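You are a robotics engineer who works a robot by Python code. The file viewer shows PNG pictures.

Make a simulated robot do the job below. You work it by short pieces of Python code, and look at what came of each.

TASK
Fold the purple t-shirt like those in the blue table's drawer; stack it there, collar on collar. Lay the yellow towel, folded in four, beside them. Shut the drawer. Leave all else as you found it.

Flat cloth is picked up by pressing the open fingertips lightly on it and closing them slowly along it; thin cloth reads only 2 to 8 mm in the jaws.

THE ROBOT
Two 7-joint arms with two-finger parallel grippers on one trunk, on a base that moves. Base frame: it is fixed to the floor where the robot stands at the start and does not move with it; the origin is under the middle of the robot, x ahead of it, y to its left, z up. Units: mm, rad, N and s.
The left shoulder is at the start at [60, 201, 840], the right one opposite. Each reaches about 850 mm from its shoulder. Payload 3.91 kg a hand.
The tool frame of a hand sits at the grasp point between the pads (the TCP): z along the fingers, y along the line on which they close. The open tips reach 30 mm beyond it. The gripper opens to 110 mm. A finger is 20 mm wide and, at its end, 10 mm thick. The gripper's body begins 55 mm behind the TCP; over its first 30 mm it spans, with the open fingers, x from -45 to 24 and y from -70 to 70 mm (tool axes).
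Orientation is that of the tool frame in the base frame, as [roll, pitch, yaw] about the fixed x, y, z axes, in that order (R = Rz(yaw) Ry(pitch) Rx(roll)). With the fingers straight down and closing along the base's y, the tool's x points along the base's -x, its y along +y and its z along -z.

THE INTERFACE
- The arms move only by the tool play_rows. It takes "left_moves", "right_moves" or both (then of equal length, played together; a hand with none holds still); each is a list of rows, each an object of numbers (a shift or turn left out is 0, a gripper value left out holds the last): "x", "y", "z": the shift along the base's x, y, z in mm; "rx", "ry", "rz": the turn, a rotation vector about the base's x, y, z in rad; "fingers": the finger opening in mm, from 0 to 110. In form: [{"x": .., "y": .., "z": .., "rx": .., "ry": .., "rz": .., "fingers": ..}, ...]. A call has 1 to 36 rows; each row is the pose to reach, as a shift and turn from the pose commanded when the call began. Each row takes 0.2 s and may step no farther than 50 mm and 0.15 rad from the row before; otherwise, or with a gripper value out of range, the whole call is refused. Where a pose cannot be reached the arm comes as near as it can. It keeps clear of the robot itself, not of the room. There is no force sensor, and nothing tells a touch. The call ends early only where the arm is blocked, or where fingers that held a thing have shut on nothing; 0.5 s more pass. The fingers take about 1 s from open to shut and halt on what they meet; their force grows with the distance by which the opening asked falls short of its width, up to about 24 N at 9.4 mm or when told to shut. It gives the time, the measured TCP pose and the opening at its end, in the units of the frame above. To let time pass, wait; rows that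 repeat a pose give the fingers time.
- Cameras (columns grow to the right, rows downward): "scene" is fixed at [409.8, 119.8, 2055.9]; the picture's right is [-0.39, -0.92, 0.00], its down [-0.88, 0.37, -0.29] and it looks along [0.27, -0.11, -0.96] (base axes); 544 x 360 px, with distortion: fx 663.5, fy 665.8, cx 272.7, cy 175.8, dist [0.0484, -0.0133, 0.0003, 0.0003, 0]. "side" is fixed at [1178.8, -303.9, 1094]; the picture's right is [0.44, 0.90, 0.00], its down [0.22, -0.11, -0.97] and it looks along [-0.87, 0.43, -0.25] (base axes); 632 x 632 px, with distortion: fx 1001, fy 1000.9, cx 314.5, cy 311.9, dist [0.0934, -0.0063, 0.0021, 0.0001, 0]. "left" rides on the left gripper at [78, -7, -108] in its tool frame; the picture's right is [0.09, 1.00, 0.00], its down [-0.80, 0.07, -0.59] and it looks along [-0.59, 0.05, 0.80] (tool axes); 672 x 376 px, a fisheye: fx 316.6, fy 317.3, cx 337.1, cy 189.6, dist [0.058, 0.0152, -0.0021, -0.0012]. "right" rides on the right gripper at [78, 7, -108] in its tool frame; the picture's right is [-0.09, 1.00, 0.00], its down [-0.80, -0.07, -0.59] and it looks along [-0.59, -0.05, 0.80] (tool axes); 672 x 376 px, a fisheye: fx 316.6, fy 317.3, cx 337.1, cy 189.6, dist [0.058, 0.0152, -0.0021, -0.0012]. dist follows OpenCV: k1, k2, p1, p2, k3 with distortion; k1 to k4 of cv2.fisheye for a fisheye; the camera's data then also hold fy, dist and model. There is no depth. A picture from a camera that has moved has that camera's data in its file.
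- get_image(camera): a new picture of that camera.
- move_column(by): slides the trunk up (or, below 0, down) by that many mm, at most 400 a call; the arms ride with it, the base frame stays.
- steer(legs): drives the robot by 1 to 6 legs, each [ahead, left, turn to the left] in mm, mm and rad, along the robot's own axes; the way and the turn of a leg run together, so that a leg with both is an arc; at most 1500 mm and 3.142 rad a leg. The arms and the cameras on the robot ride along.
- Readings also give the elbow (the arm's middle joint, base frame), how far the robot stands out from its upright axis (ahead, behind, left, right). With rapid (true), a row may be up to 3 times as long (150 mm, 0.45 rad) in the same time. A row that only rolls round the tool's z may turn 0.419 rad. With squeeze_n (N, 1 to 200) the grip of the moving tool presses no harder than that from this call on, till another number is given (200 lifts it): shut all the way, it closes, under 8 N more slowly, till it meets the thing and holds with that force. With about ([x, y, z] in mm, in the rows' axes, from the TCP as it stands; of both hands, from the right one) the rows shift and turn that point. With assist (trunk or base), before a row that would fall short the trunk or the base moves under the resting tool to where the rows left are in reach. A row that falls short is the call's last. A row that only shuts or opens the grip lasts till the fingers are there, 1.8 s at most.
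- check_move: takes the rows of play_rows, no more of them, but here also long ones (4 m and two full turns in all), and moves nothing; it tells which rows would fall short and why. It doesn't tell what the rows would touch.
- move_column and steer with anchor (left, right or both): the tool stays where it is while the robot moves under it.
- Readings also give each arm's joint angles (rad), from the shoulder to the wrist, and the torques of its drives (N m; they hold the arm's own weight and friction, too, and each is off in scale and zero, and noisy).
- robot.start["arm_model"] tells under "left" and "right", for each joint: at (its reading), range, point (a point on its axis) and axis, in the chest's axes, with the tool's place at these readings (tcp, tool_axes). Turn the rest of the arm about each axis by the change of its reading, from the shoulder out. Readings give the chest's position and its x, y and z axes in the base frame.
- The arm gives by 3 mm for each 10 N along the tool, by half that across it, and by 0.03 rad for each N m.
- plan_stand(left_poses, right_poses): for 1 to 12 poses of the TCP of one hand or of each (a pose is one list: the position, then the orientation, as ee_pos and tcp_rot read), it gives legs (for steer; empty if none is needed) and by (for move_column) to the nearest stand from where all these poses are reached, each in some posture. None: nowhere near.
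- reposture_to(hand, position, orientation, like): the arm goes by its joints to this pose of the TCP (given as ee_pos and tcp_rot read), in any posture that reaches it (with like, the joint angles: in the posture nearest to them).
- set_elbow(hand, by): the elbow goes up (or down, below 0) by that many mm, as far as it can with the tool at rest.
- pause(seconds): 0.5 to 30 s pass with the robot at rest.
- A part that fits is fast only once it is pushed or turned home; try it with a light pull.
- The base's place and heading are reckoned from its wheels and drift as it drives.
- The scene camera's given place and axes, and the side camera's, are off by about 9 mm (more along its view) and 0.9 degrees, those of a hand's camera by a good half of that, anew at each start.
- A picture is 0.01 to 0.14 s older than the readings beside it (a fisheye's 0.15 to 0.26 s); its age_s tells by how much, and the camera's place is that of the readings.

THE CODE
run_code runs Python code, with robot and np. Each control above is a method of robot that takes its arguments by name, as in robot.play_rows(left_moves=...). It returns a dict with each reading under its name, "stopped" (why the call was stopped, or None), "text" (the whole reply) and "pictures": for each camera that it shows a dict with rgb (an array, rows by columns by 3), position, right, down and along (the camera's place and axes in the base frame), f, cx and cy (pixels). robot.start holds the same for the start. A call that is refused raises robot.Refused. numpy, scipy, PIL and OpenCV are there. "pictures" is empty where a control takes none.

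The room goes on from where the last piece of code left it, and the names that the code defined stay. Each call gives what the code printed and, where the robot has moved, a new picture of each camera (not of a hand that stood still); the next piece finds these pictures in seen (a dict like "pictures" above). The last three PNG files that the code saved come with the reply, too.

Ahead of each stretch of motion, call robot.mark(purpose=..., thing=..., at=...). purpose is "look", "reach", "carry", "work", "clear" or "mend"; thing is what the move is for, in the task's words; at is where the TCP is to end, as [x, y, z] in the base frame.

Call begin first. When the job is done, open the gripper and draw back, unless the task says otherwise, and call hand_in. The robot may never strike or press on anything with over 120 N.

Request:
begin()

```text
The code runs in /workdir/runs/start0.
time: 0.0
left_ee_pos: [445.6, 191.8, 1078.0]
left_tcp_rot: [3.142, 0.0, -3.142]
left_finger_gap: 109.9
left_joint angles: [-0.377, 0.363, 0.037, 0.892, -0.368, 2.005, 0.274]
left_joint torques: [-3.75, -8.62, 2.91, -5.01, 0.05, 0.01, 0.05]
left_elbow: [171.0, 268.0, 1152.0]
right_ee_pos: [357.6, -120.5, 1062.9]
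right_tcp_rot: [-3.14, -0.002, 3.14]
right_finger_gap: 109.9
right_joint angles: [-0.497, 0.185, 0.185, 1.253, -0.325, 1.918, 0.607]
right_joint torques: [-2.25, -6.68, 1.62, -8.57, 0.03, 0.05, 0.01]
right_elbow: [115.0, -287.0, 1163.0]
trunk travel left (down, up): [-284.0, 306.0]
robot x, y, heading: [-0.1, 0.2, 0.006]
stands out: [490.0, 290.0, 340.0, 370.0]
chest position: [1.3, 0.1, 840.2]
chest axes: [[1.0, 0.0, -0.0015], [0.0, 1.0, -0.0001], [0.0015, 0.0001, 1.0]]
at 0 s; pictures: scene, right, left, side
```

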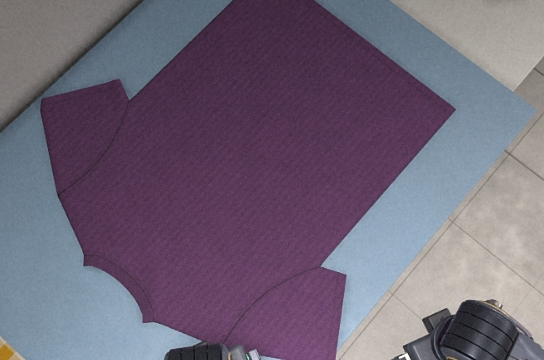

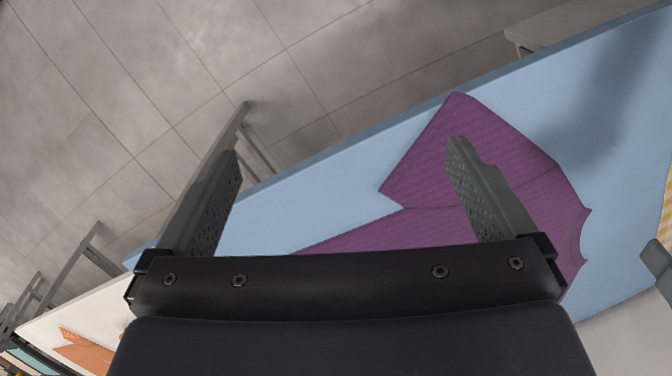

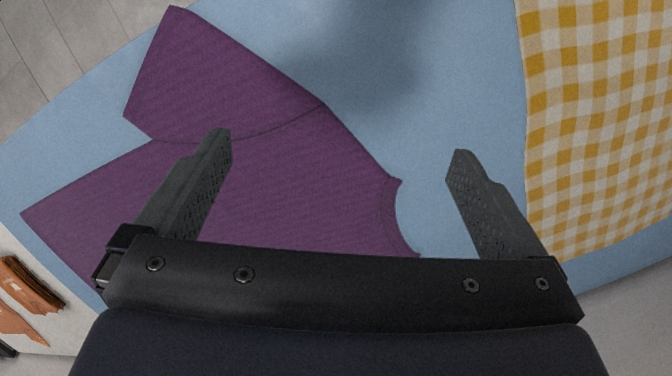

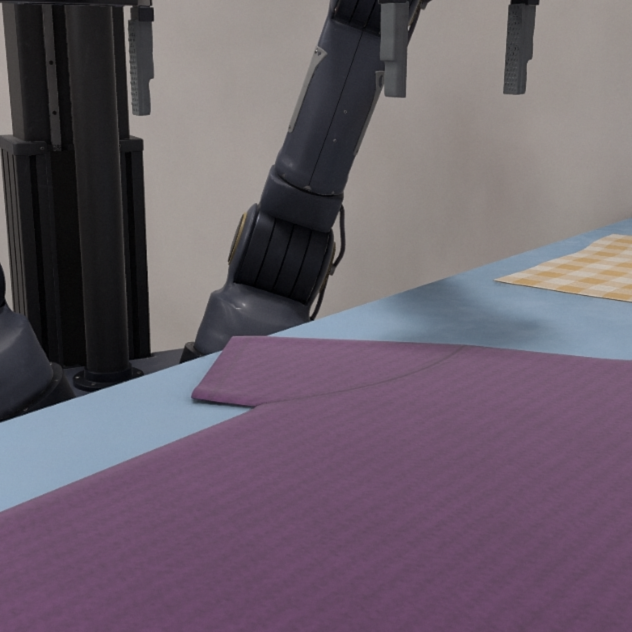

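```python
import numpy as np, cv2, json
from PIL import Image
s=robot.start
for k,v in s.items():
    if k=='pictures':
        for c,p in v.items():
            print(c,{kk:(vv if kk!='rgb' else vv.shape) for kk,vv in p.items()})
    else: print(k,v)
P=s['pictures']
def save(name,rgb,sc=2):
    im=Image.fromarray(rgb)
    if sc!=1: im=im.resize((int(im.width*sc),int(im.height*sc)),Image.LANCZOS)
    im.save(name)
save('scene.png',P['scene']['rgb'],3)
save('left.png',P['left']['rgb'],2)
save('right.png',P['right']['rgb'],2)
print([m for m in dir(robot) if not m.startswith('_')])
```

```text
stopped None
text time: 0.0
left_ee_pos: [445.6, 191.8, 1078.0]
left_tcp_rot: [3.142, 0.0, -3.142]
left_finger_gap: 109.9
left_joint angles: [-0.377, 0.363, 0.037, 0.892, -0.368, 2.005, 0.274]
left_joint torques: [-3.75, -8.62, 2.91, -5.01, 0.05, 0.01, 0.05]
left_elbow: [171.0, 268.0, 1152.0]
right_ee_pos: [357.6, -120.5, 1062.9]
right_tcp_rot: [-3.14, -0.002, 3.14]
right_finger_gap: 109.9
right_joint angles: [-0.497, 0.185, 0.185, 1.253, -0.325, 1.918, 0.607]
right_joint torques: [-2.25, -6.68, 1.62, -8.57, 0.03, 0.05, 0.01]
right_elbow: [115.0, -287.0, 1163.0]
trunk travel left (down, up): [-284.0, 306.0]
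robot x, y, heading: [-0.1, 0.2, 0.006]
stands out: [490.0, 290.0, 340.0, 370.0]
chest position: [1.3, 0.1, 840.2]
chest axes: [[1.0, 0.0, -0.0015], [0.0, 1.0, -0.0001], [0.0015, 0.0001, 1.0]]
time 0.0
left_ee_pos [445.6, 191.8, 1078.0]
left_tcp_rot [3.142, 0.0, -3.142]
left_finger_gap 109.9
left_joint angles [-0.377, 0.363, 0.037, 0.892, -0.368, 2.005, 0.274]
left_joint torques [-3.75, -8.62, 2.91, -5.01, 0.05, 0.01, 0.05]
left_elbow [171.0, 268.0, 1152.0]
right_ee_pos [357.6, -120.5, 1062.9]
right_tcp_rot [-3.14, -0.002, 3.14]
right_finger_gap 109.9
right_joint angles [-0.497, 0.185, 0.185, 1.253, -0.325, 1.918, 0.607]
right_joint torques [-2.25, -6.68, 1.62, -8.57, 0.03, 0.05, 0.01]
right_elbow [115.0, -287.0, 1163.0]
trunk travel left (down, up) [-284.0, 306.0]
robot x, y, heading [-0.1, 0.2, 0.006]
stands out [490.0, 290.0, 340.0, 370.0]
chest position [1.3, 0.1, 840.2]
chest axes [[1.0, 0.0, -0.0015], [0.0, 1.0, -0.0001], [0.0015, 0.0001, 1.0]]
scene {'position': array([ 409.8,  119.8, 2055.9]), 'right': array([-0.3894, -0.921 ,  0.    ]), 'down': array([-0.881 ,  0.3725, -0.2916]), 'along': array([ 0.2686, -0.1136, -0.9565]), 'f': 663.5, 'cx': 272.7, 'cy': 175.8, 'fy': 665.8, 'dist': array([ 0.0484, -0.0133,  0.0003,  0.0003,  0.    ]), 'model': 'radial', 'age_s': 0.026, 'rgb': (360, 544, 3)}
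right {'position': array([ 279.5, -113.1, 1171. ]), 'right': array([ 8.890e-02,  9.961e-01, -6.000e-04]), 'down': array([ 0.8009, -0.0711,  0.5946]), 'along': array([ 0.5922, -0.0533, -0.8041]), 'f': 316.6, 'cx': 337.1, 'cy': 189.6, 'fy': 317.3, 'dist': array([ 0.058 ,  0.0152, -0.0021, -0.0012]), 'model': 'fisheye', 'age_s': 0.218, 'rgb': (376, 672, 3)}
left {'position': array([ 367.9,  184.8, 1186.3]), 'right': array([-8.890e-02,  9.961e-01,  6.000e-04]), 'down': array([0.8006, 0.071 , 0.5952]), 'along': array([ 0.5928,  0.0534, -0.8036]), 'f': 316.6, 'cx': 337.1, 'cy': 189.6, 'fy': 317.3, 'dist': array([ 0.058 ,  0.0152, -0.0021, -0.0012]), 'model': 'fisheye', 'age_s': 0.155, 'rgb': (376, 672, 3)}
side {'position': array([1178.8, -303.9, 1094. ]), 'right': array([0.4432, 0.8964, 0.    ]), 'down': array([ 0.2229, -0.1102, -0.9686]), 'along': array([-0.8683,  0.4292, -0.2487]), 'f': 1001.0, 'cx': 314.5, 'cy': 311.9, 'fy': 1000.9, 'dist': array([ 0.0934, -0.0063,  0.0021,  0.0001,  0.    ]), 'model': 'radial', 'age_s': 0.036, 'rgb': (632, 632, 3)}
arm_model {'left': {'at': [-0.37647, 0.36233, 0.03613, 0.89186, -0.36809, 2.00469, 0.27471], 'range': [[-2.25147, 2.25147], [-1.46608, 2.05949], [-2.56563, 2.56563], [0.03491, 2.6529], [-2.86234, 2.86234], [-2.00713, 2.00713], [-3.00197, 3.00197]], 'point': [[59.0, 146.2, -150.9], [58.7, 201.3, 0.3], [92.0, 221.4, 94.0], [169.7, 268.3, 312.5], [256.8, 243.8, 354.7], [441.9, 191.7, 444.3], [442.1, 191.6, 374.3]], 'axis': [[-0.0014, 0.3428, 0.9394], [0.3681, 0.8736, -0.3183], [-0.3283, -0.1981, -0.9236], [0.3992, 0.857, -0.3258], [-0.8724, 0.2457, -0.4226], [0.2709, 0.9626, 0.0004], [-0.0024, 0.0003, 1.0]], 'slides': [False, False, False, False, False, False, False], 'tcp': [442.4, 191.6, 239.3], 'tool_axes': [[-1.0, -0.0003, -0.0024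], [-0.0003, 1.0, -0.0003], [0.0024, -0.0003, -1.0]]}, 'right': {'at': [-0.49794, 0.18535, 0.18535, 1.25262, -0.32428, 1.91812, 0.60703], 'range': [[-2.25147, 2.25147], [-1.46608, 2.05949], [-2.56563, 2.56563], [0.03491, 2.6529], [-2.86234, 2.86234], [-2.00713, 2.00713], [-3.00197, 3.00197]], 'point': [[59.0, -146.3, -150.9], [58.7, -201.5, 0.3], [75.0, -227.3, 97.0], [113.0, -287.5, 322.6], [190.1, -234.0, 356.7], [354.1, -120.3, 429.0], [354.2, -120.4, 359.0]], 'axis': [[0.0014, 0.343, -0.9394], [-0.4781, 0.8253, 0.3006], [0.1606, -0.2544, 0.9537], [-0.6291, 0.7182, 0.2975], [0.7726, 0.5356, 0.3408], [-0.5691, 0.8223, -0.0022], [0.0016, -0.0015, -1.0]], 'slides': [False, False, False, False, False, False, False], 'tcp': [354.4, -120.6, 224.0], 'tool_axes': [[-1.0, 0.0017, -0.0016], [0.0017, 1.0, -0.0015], [0.0016, -0.0015, -1.0]]}}
['Refused', 'start']
at 0 s; pictures: scene.png, left.png, right.png
```

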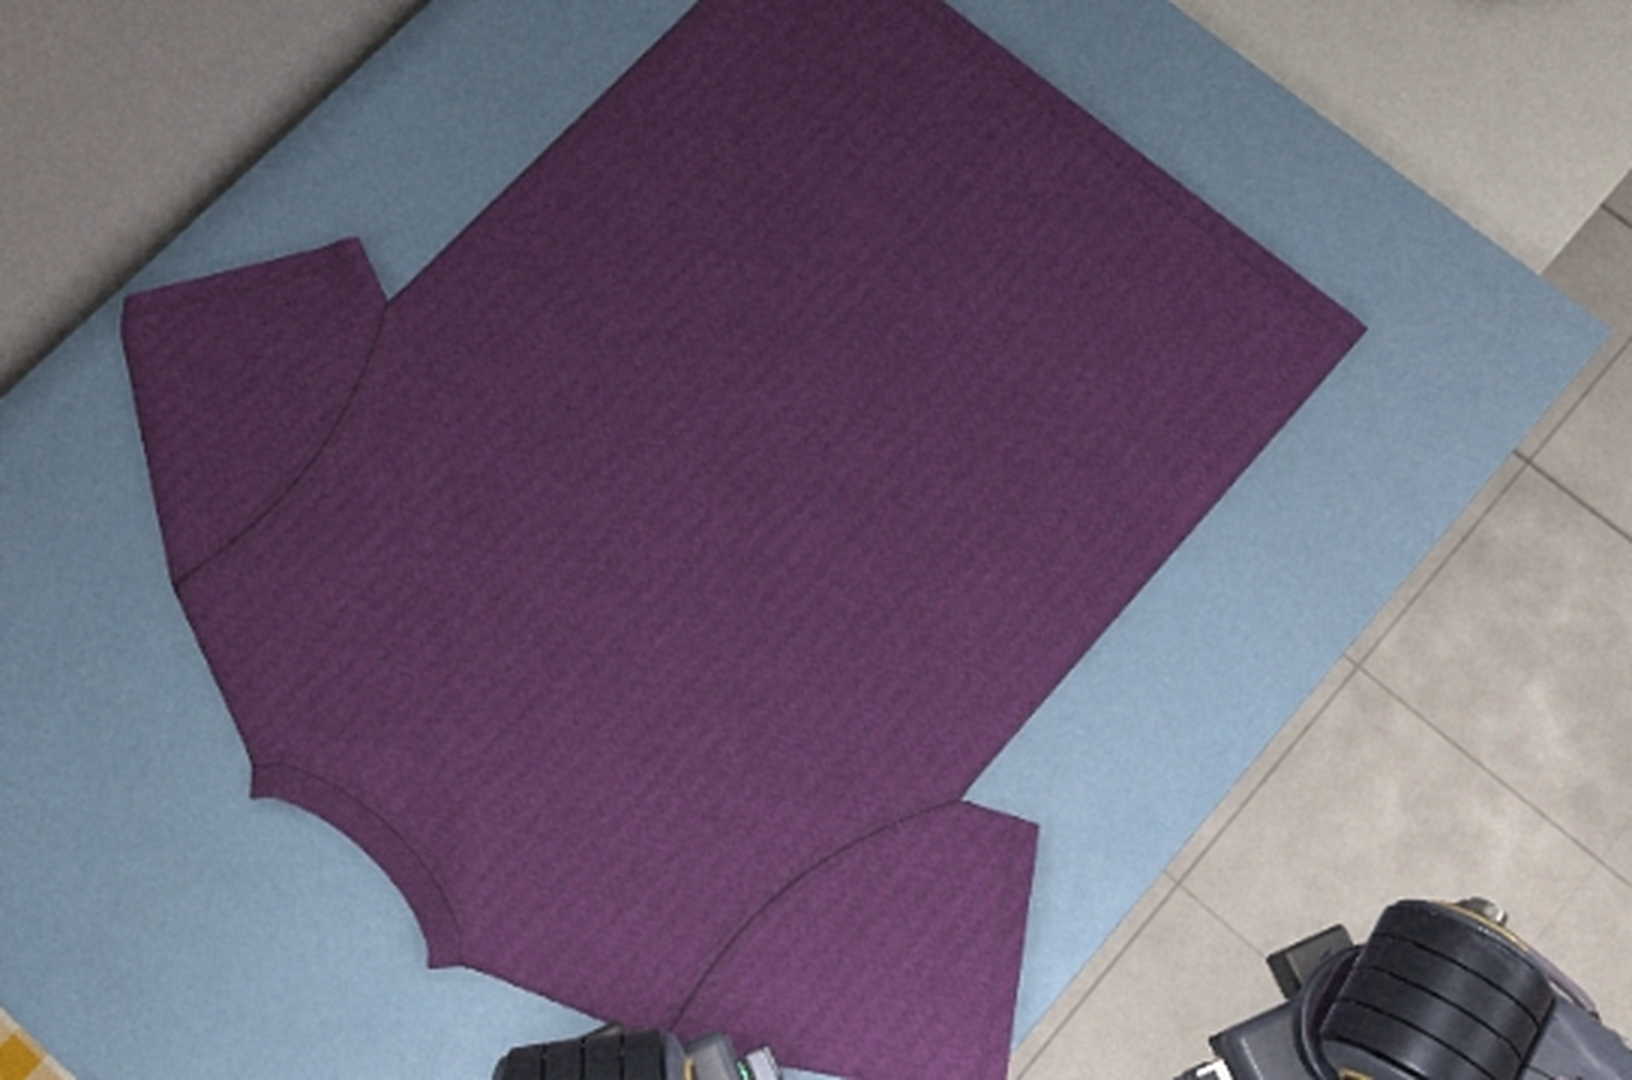

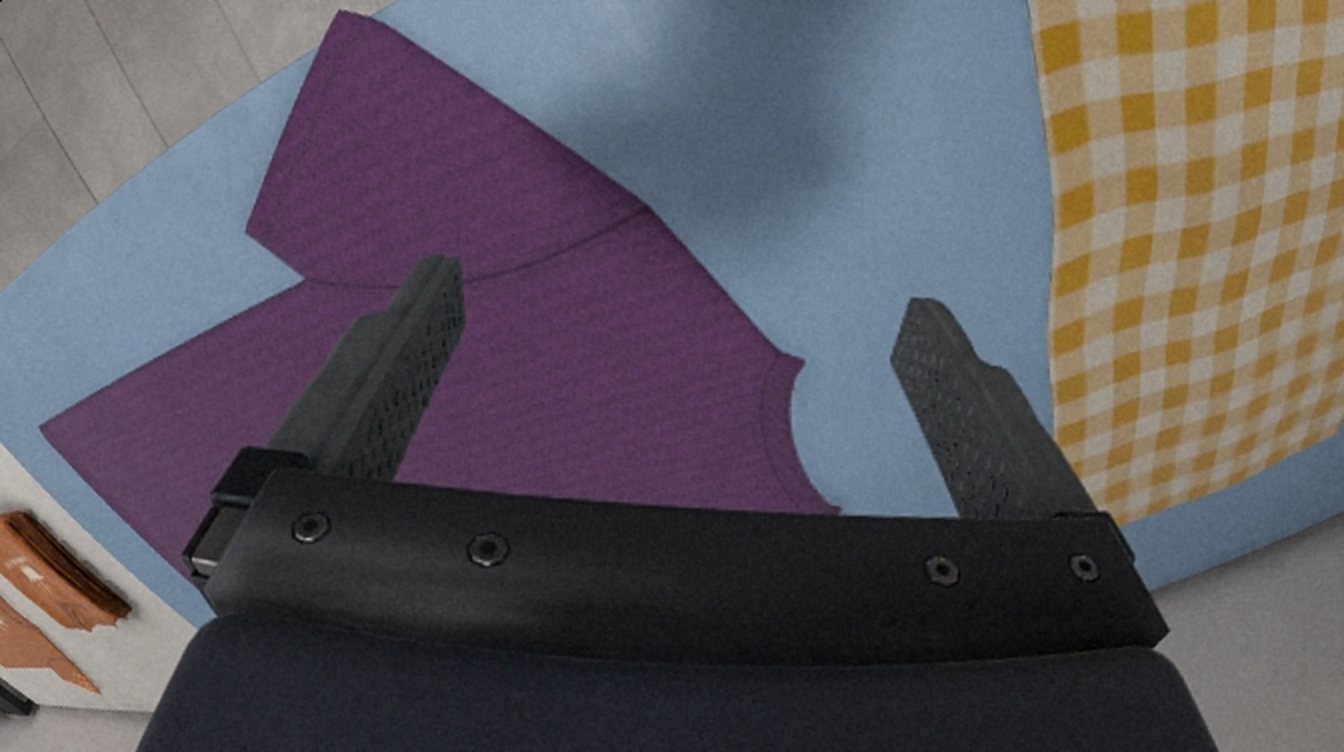

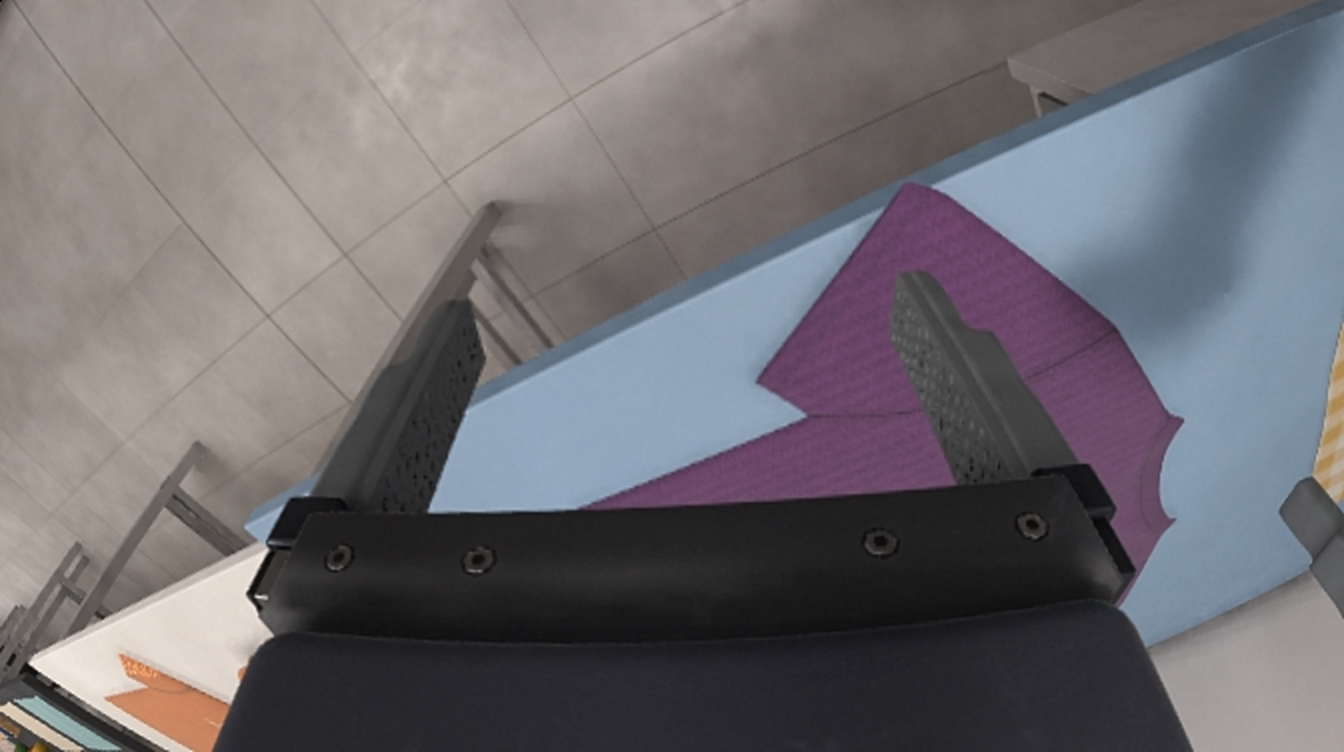

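```python
from scipy.spatial.transform import Rotation as Rot
from scipy.optimize import least_squares
def K(c): return np.array([[c['f'],0,c['cx']],[0,c.get('fy',c['f']),c['cy']],[0,0,1.]])
def Rc(c):
    R=np.array([c['right'],c['down'],c['along']],float)
    u,_,vt=np.linalg.svd(R); return u@vt
def ray(c,u,v):
    p=np.array([[[u,v]]],float)
    if c['model']=='fisheye': n=cv2.fisheye.undistortPoints(p,K(c),np.array(c['dist'],float).reshape(4,1))[0,0]
    else: n=cv2.undistortPoints(p,K(c),np.array(c['dist'],float))[0,0]
    d=Rc(c).T@np.array([n[0],n[1],1.]); return np.array(c['position'],float),d/np.linalg.norm(d)
def onz(c,u,v,z):
    o,d=ray(c,u,v); return o+d*(z-o[2])/d[2]
def proj(c,X):
    X=np.atleast_2d(np.array(X,float)); q=(X-np.array(c['position']))@Rc(c).T
    k=np.array(c['dist'],float)
    if c['model']=='fisheye':
        r=np.hypot(q[:,0],q[:,1])+1e-9; th=np.arctan2(r,q[:,2])
        td=th*(1+k[0]*th**2+k[1]*th**4+k[2]*th**6+k[3]*th**8)
        x=q[:,0]/r*td; y=q[:,1]/r*td; bad=th>1.45
    else:
        z=np.where(q[:,2]>1,q[:,2],1); a=q[:,0]/z; b=q[:,1]/z; r2=a*a+b*b
        g=1+k[0]*r2+k[1]*r2**2+k[4]*r2**3
        x=a*g+2*k[2]*a*b+k[3]*(r2+2*a*a); y=b*g+k[2]*(r2+2*b*b)+2*k[3]*a*b; bad=(q[:,2]<=1)|(r2>1.0)
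    out=np.stack([c['f']*x+c['cx'],c.get('fy',c['f'])*y+c['cy']],1); out[bad]=-1e4
    return out
def tri(obs):
    A=np.zeros((3,3));b=np.zeros(3);rs=[]
    for c,u,v in obs:
        o,d=ray(c,u,v);M=np.eye(3)-np.outer(d,d);A+=M;b+=M@o;rs.append((o,M))
    X=np.linalg.solve(A,b)
    return X.round(1),[round(float(np.linalg.norm(M@(X-o))),1) for o,M in rs]
P0=dict(P)
sc,sd,L,R=P['scene'],P['side'],P['left'],P['right']
def f3(x,y): return ((x+.5)/3-.5,(y+.5)/3-.5)
def f2(x,y): return ((x+.5)/2-.5,(y+.5)/2-.5)
print('armpit near',tri([(sc,*f3(961,800)),(sd,254,407),(L,*f2(305,278)),(R,*f2(808,416))]))
print('cuff low near',tri([(sc,*f3(1039,826)),(sd,192,400),(L,*f2(246,231)),(R,*f2(757,381))]))
print('collar near',tri([(sc,*f3(429,968)),(L,*f2(805,361)),(R,*f2(1184,420))]))
print('collar far',tri([(sc,*f3(251,798)),(L,*f2(842,512)),(R,*f2(1176,520))]))
print('hem near',tri([(sc,*f3(1367,328)),(L,*f2(40,428))]))
print('table corner',tri([(sc,*f3(1612,328)),(R,*f2(245,524))]))
print('shoulder',tri([(sd,466,346),(L,*f2(650,206)),(R,*f2(1116,328))]))
```

```text
armpit near (array([556.1, -42. , 848.4]), [5.9, 3.2, 1.7, 6.0])
cuff low near (array([522.9, -77.7, 849.5]), [4.8, 2.1, 0.8, 4.7])
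collar near (array([597.4, 292. , 840.6]), [8.1, 2.3, 7.8])
collar far (array([736.2, 354.9, 842.9]), [10.6, 5.7, 9.3])
hem near (array([ 730.6, -405.3,  853.1]), [3.9, 3.9])
table corner (array([ 675.9, -568.9,  823.3]), [5.3, 5.3])
shoulder (array([499. , 177.3, 849. ]), [3.6, 5.5, 6.5])
at 0 s; pictures: none, as the robot has not moved
```

```python
def ortho(c,z,x0,x1,y0,y1,s=1.0,T=None,grid=100):
    # up = +x, left = +y ; T maps (a,b)->base xy
    xs=np.arange(x1,x0,-s); ys=np.arange(y1,y0,-s)
    A,B=np.meshgrid(xs,ys,indexing='ij'); pts=np.stack([A.ravel(),B.ravel()],1)
    if T is not None: pts=T(pts)
    uv=proj(c,np.c_[pts,np.full(len(pts),z)]).astype(np.float32).reshape(len(xs),len(ys),2)
    im=cv2.remap(np.ascontiguousarray(c['rgb']),uv[...,0],uv[...,1],cv2.INTER_CUBIC)
    if grid:
        ov=im.copy()
        for x in range(int(np.ceil(x0/grid))*grid,int(x1)+1,grid):
            r=int(round((x1-x)/s)); cv2.line(ov,(0,r),(im.shape[1],r),(255,255,255),1)
        for y in range(int(np.ceil(y0/grid))*grid,int(y1)+1,grid):
            q=int(round((y1-y)/s)); cv2.line(ov,(q,0),(q,im.shape[0]),(255,255,255),1)
        im=cv2.addWeighted(im,0.7,ov,0.3,0)
        for x in range(int(np.ceil(x0/grid))*grid,int(x1)+1,grid):
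            cv2.putText(im,str(x),(2,int((x1-x)/s)-2),0,0.4,(0,255,0),1)
        for y in range(int(np.ceil(y0/grid))*grid,int(y1)+1,grid):
            cv2.putText(im,str(y),(int((y1-y)/s)+2,12),0,0.4,(0,255,0),1)
    return im
for n,c in (('o_scene',sc),('o_left',L),('o_right',R)):
    save(n+'.png',ortho(c,847,-100,1400,-800,1500,s=1.6),1)
for n,p in dict(e1=(1612,328),e2=(1015,1045),far1=(0,400),far2=(432,0),end=(1168,0)).items(): print(n,onz(sc,*f3(*p),847).round())
```

```text
e1 [ 674. -551.  847.]
e2 [414.  -7. 847.]
far1 [1034.  428.  847.]
far2 [1201.   74.  847.]
end [1004. -392.  847.]
at 0 s; pictures: o_scene.png, o_left.png, o_right.png
```

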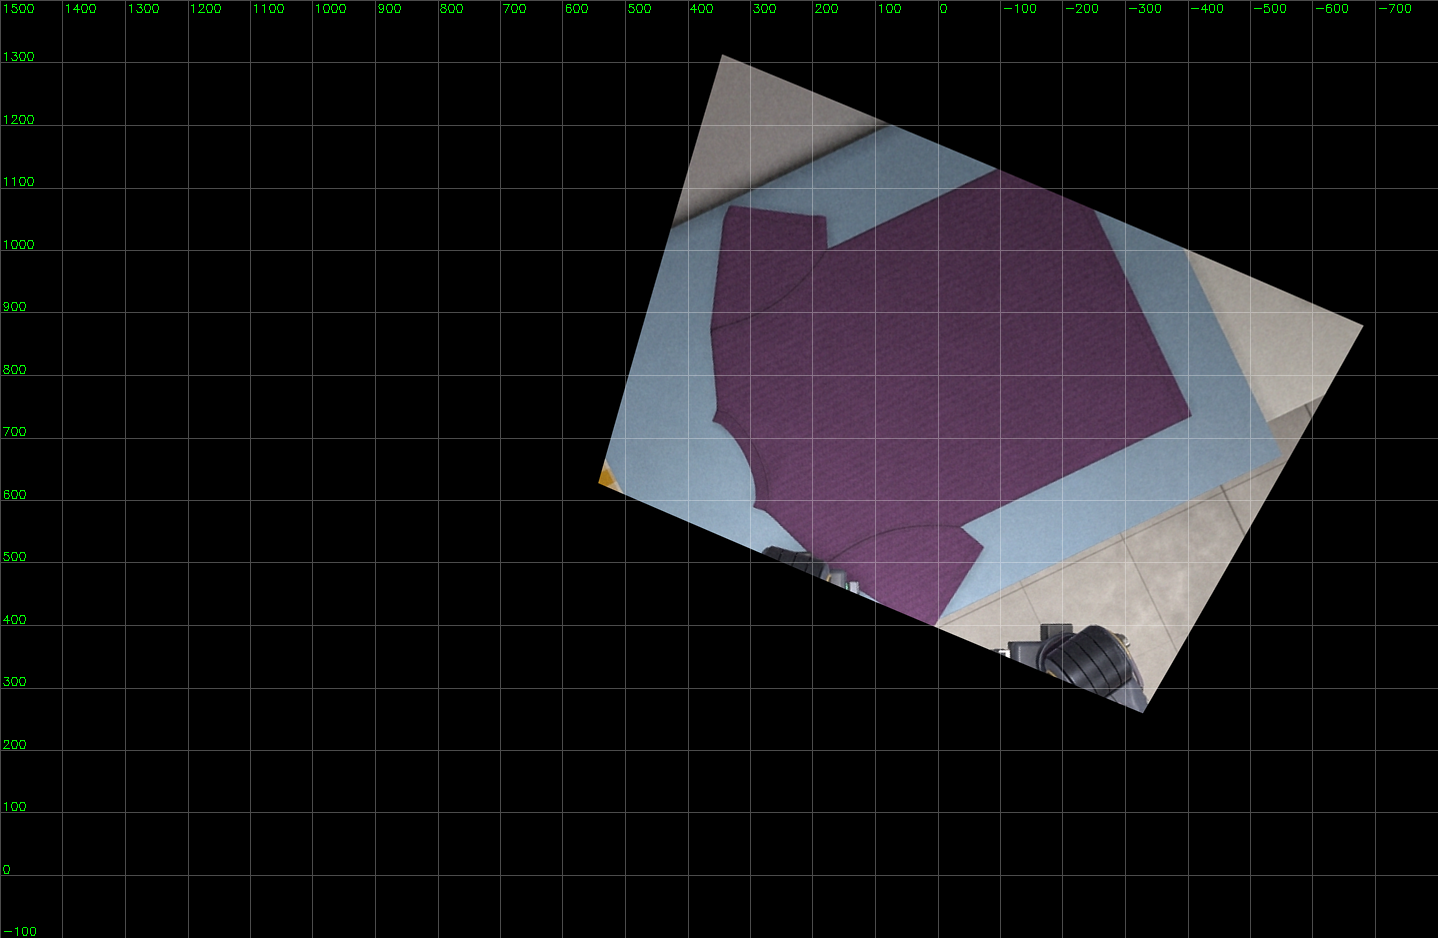

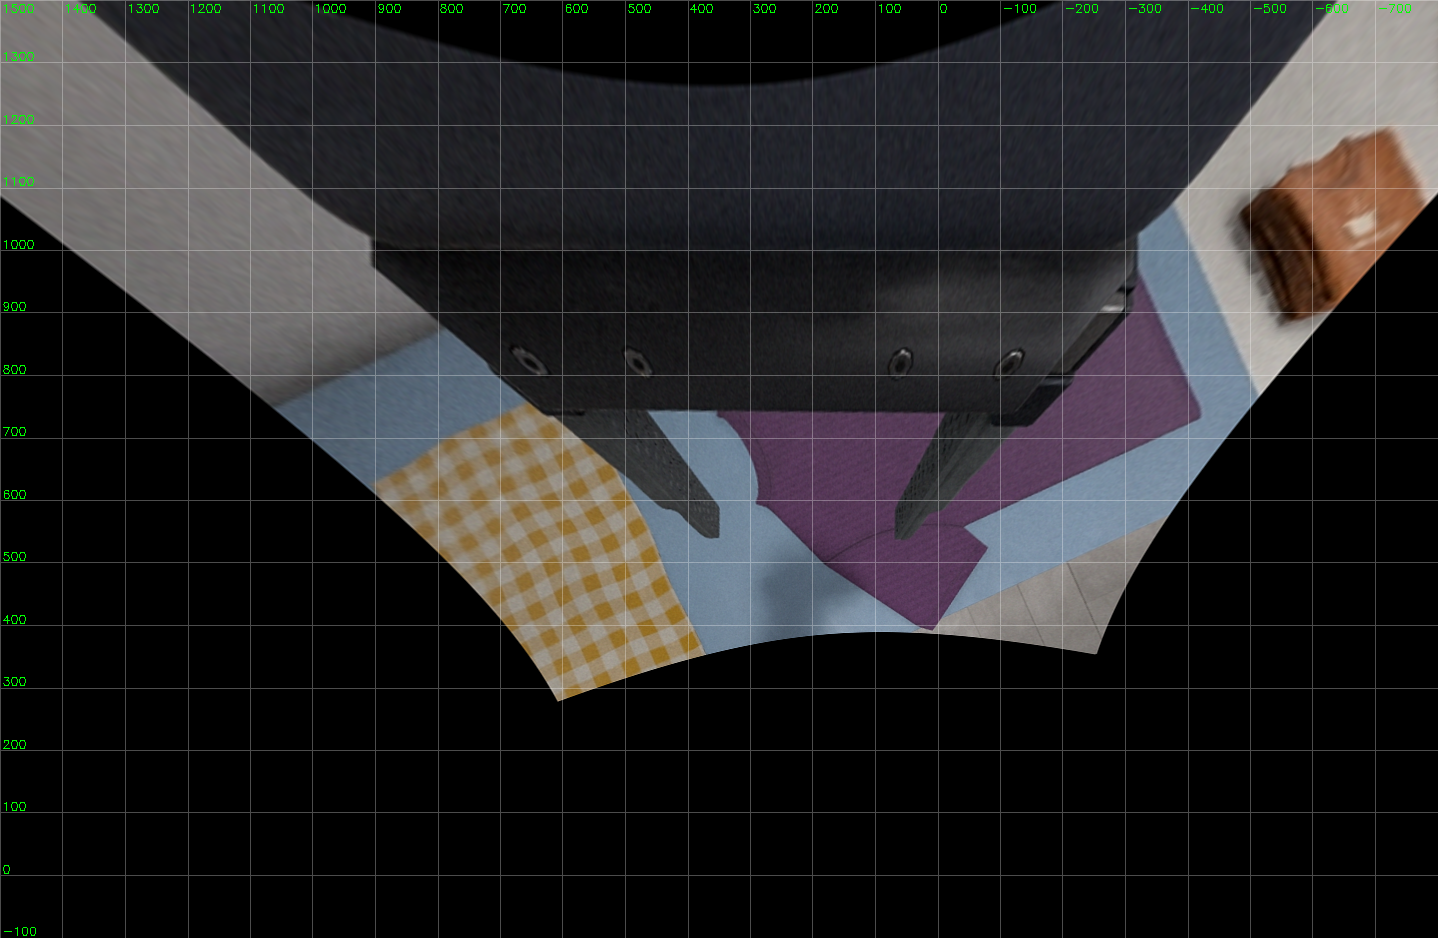

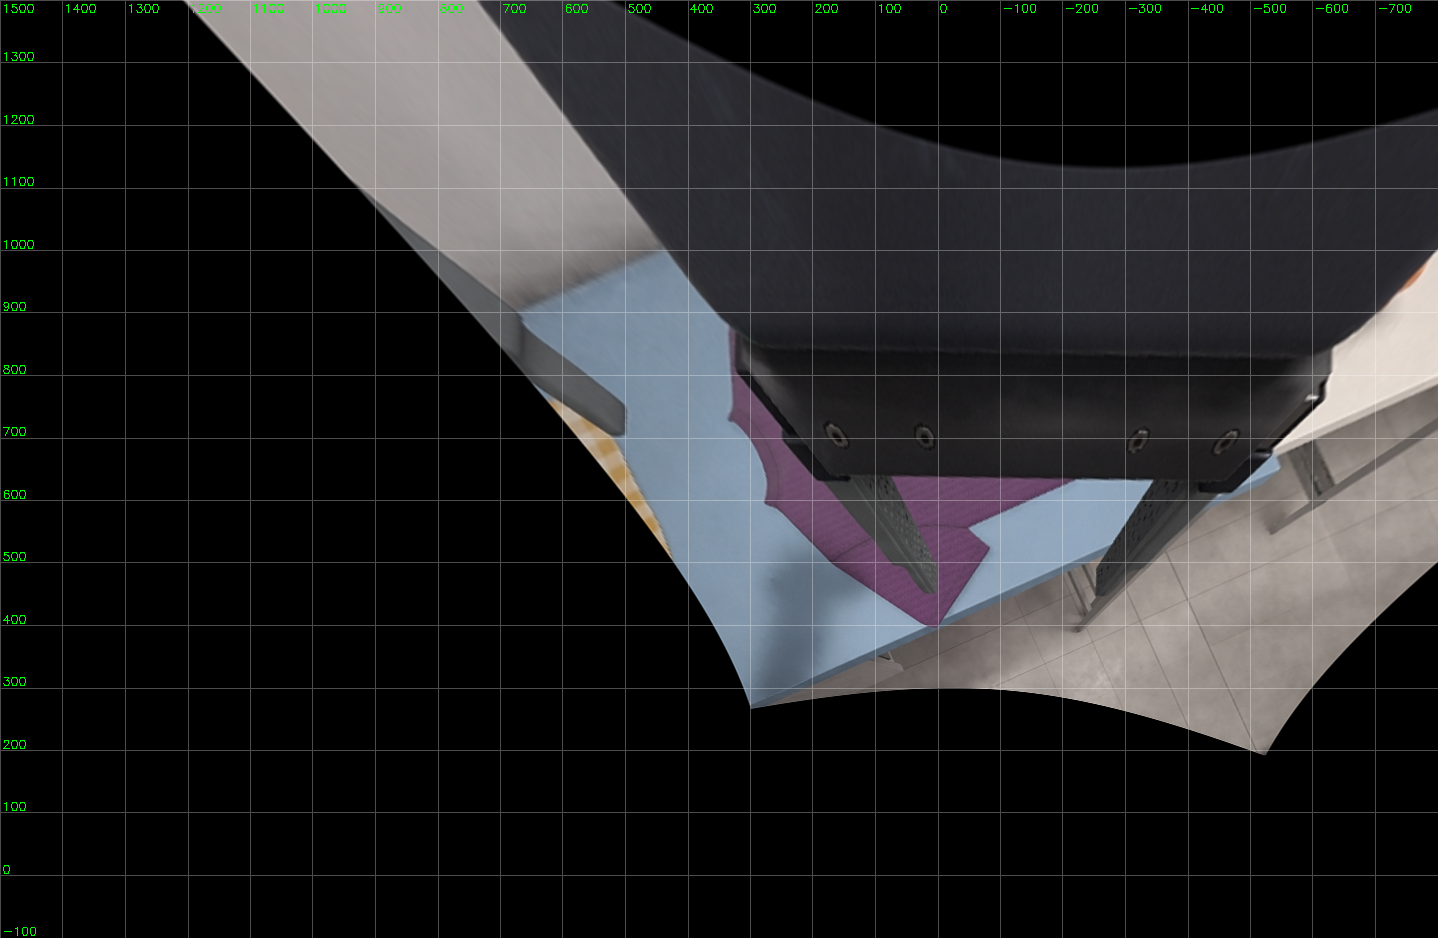

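```python
def crop(name,rgb,x0,y0,x1,y1,sc=4,gamma=1.0,rot=False):
    a=rgb[y0:y1,x0:x1]
    if gamma!=1: a=(255*(a/255.)**gamma).astype(np.uint8)
    if rot: a=a[::-1,::-1]
    save(name,np.ascontiguousarray(a),sc)
crop('a.png',R['rgb'],420,0,672,110,6,0.7)
crop('b.png',R['rgb'],0,80,300,376,4,0.8,True)
save('side.png',sd['rgb'],2)
th=np.radians(25.5)
nx=np.array([np.cos(th),np.sin(th)]); ny=np.array([-np.sin(th),np.cos(th)])
def toT(p): p=np.array(p,float); return np.r_[p[:2]@nx,p[:2]@ny,p[2:]]
for z in (800,750,700,650,600,500):
    print(z,[toT(onz(R,*f2(*p),z)).round() for p in ((1008,62),(1165,0),(1088,95))])
print([toT(onz(R,*f2(*p),0)).round() for p in ((495,203),(198,443))])
```

```text
800 [array([339., -72., 800.]), array([343.,  46., 800.]), array([381., -26., 800.])]
750 [array([357., -52., 750.]), array([362.,  82., 750.]), array([405.,   0., 750.])]
700 [array([375., -32., 700.]), array([381., 118., 700.]), array([428.,  27., 700.])]
650 [array([393., -12., 650.]), array([400., 155., 650.]), array([452.,  53., 650.])]
600 [array([412.,   8., 600.]), array([419., 191., 600.]), array([476.,  80., 600.])]
500 [array([448.,  49., 500.]), array([456., 263., 500.]), array([524., 133., 500.])]
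[array([ 394., -749.,    0.]), array([  425., -2012.,     0.])]
at 0 s; pictures: a.png, b.png, side.png
```

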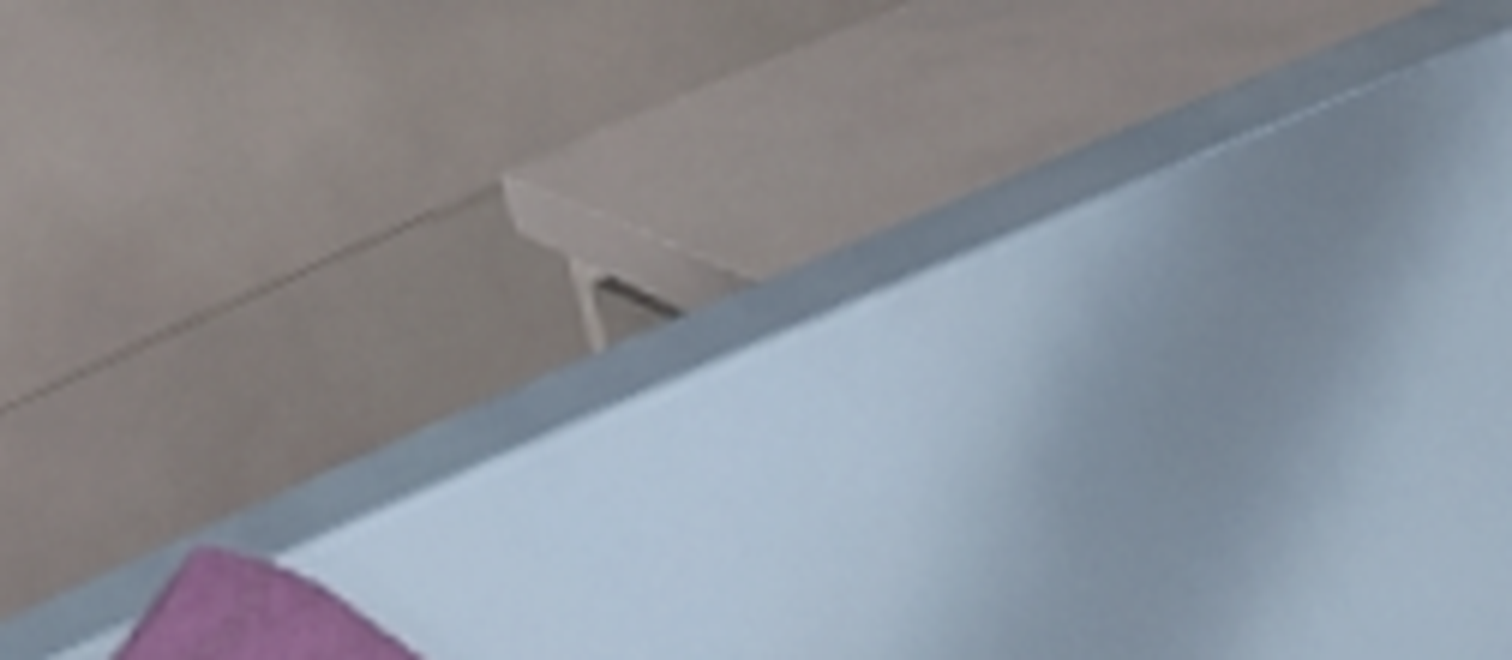

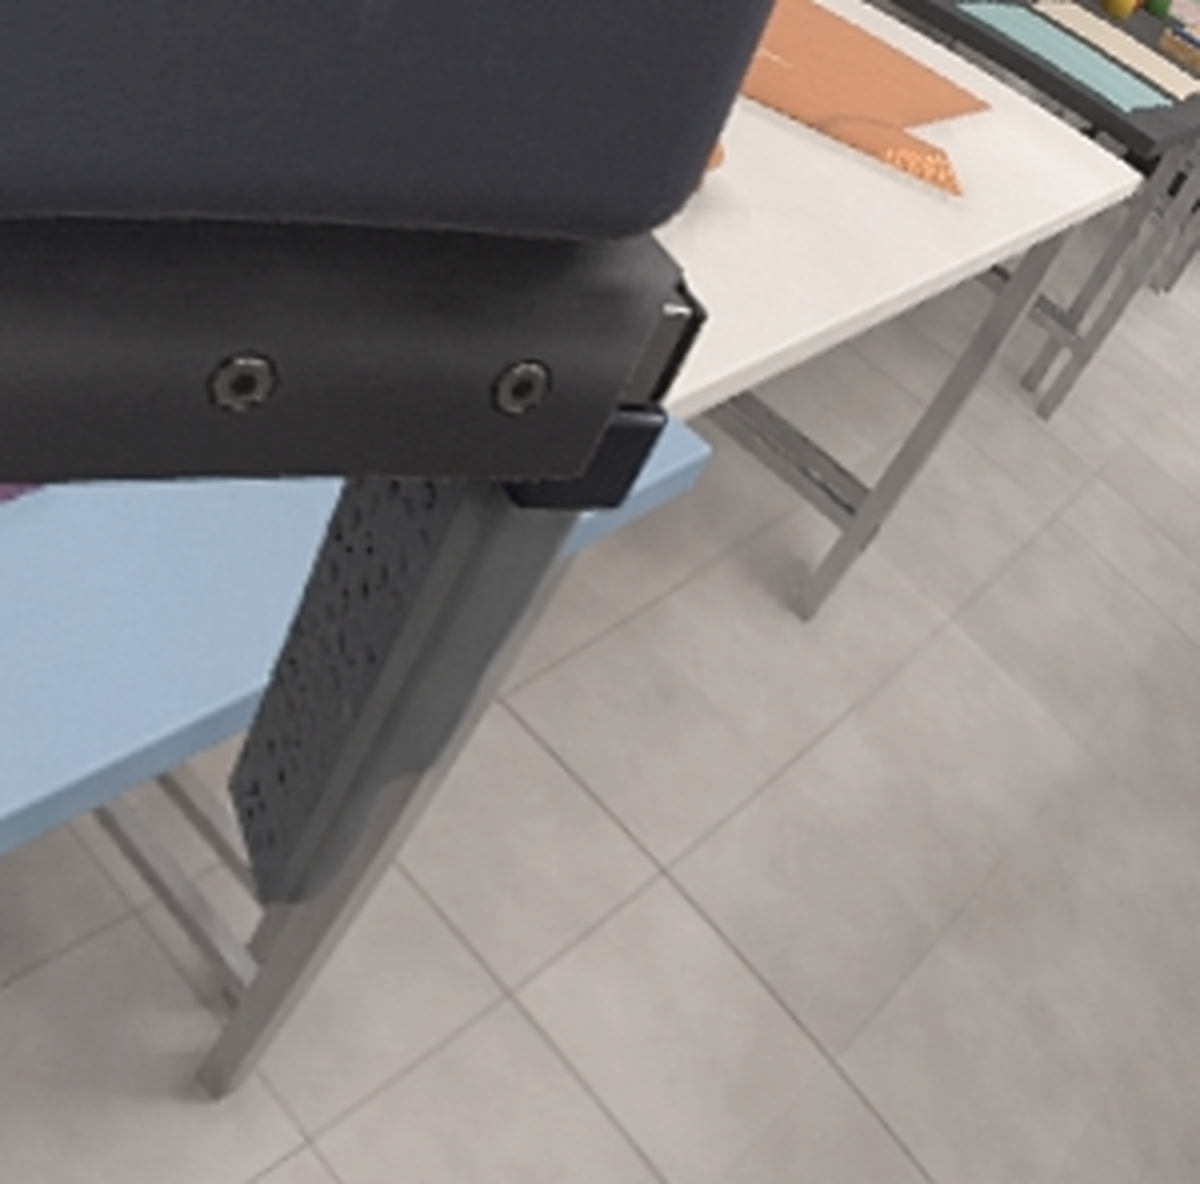

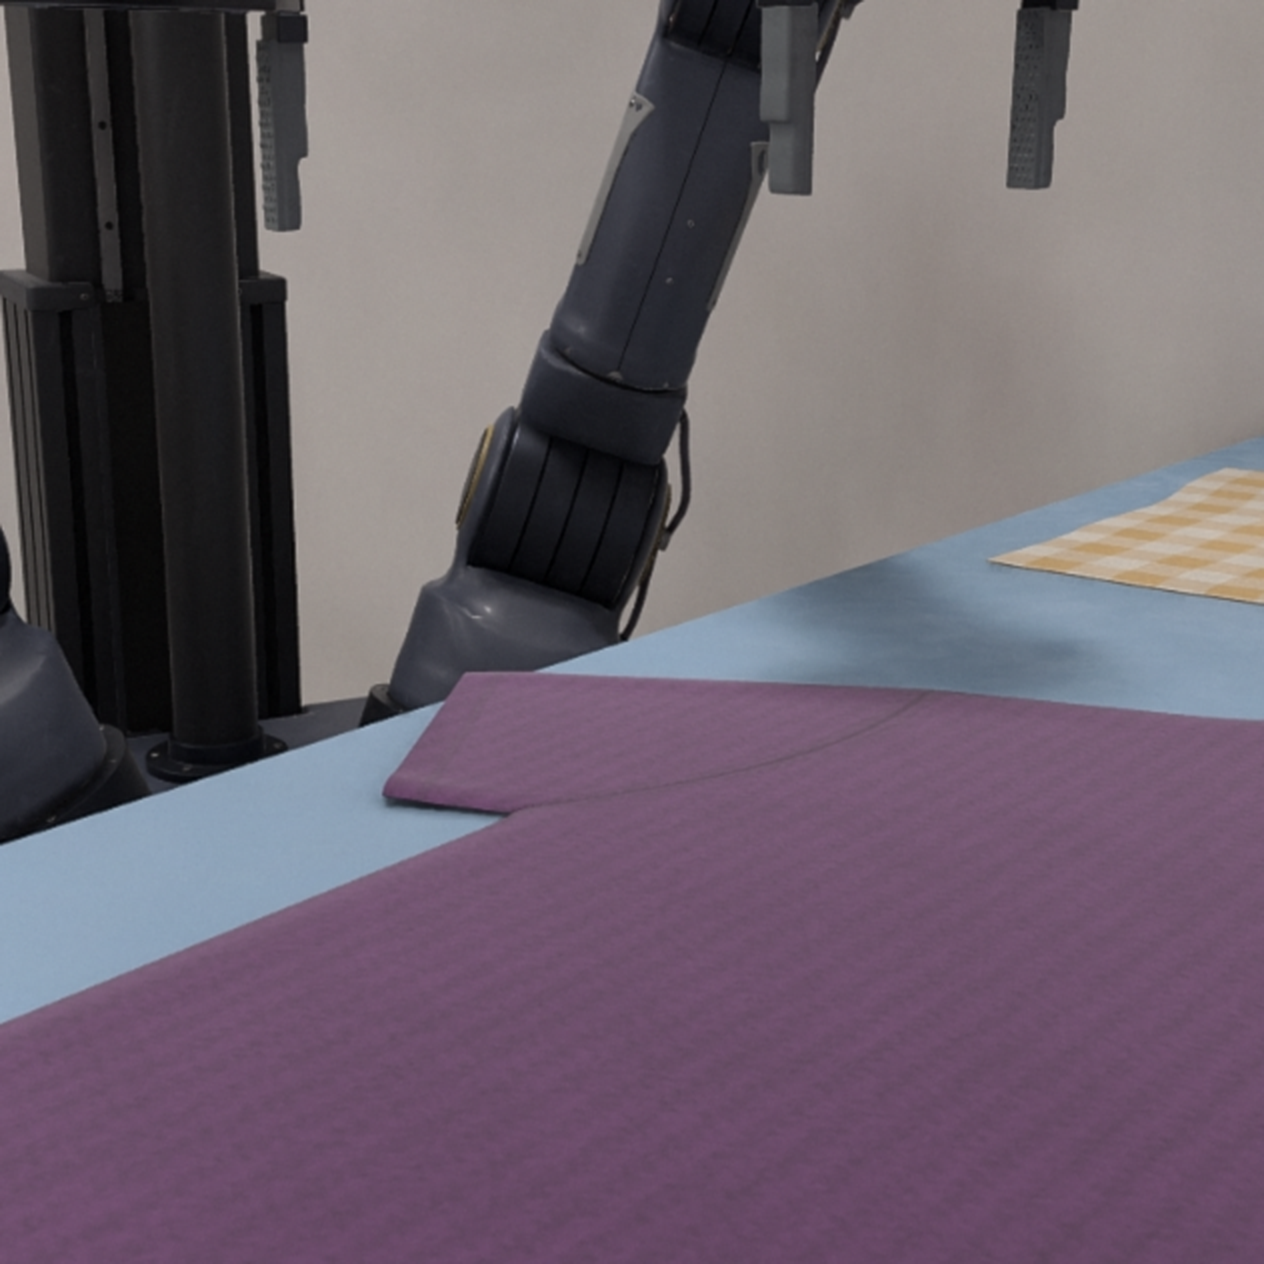

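```python
def T2B(p):
    p=np.array(p,float)
    return np.concatenate([p[...,:1]*nx+p[...,1:2]*ny,p[...,2:]],-1)
for p in ((6,6),(100,2),(200,2),(300,2),(400,2),(2,100),(2,200)): print(p,toT(onz(R,*p,0)).round())
save('a.png',ortho(sc,847,300,1200,-900,300,s=1.0,T=T2B),1)
save('b.png',ortho(L,847,300,1200,-900,900,s=1.3,T=T2B),1)
save('c.png',ortho(R,0,-1500,1000,-2500,500,s=3,T=T2B,grid=500),1)
for p in ((495,281),(612,234)): print('towel',toT(onz(sd,*p,847)).round())
```

```text
(6, 6) [ -672. -1415.     0.]
(100, 2) [-294. -995.    0.]
(200, 2) [ -15. -662.    0.]
(300, 2) [ 195. -366.    0.]
(400, 2) [367. -67.   0.]
(2, 100) [ -443. -1877.     0.]
(2, 200) [ -148. -2695.     0.]
towel [411. 210. 847.]
towel [394. 581. 847.]
at 0 s; pictures: a.png, b.png, c.png
```

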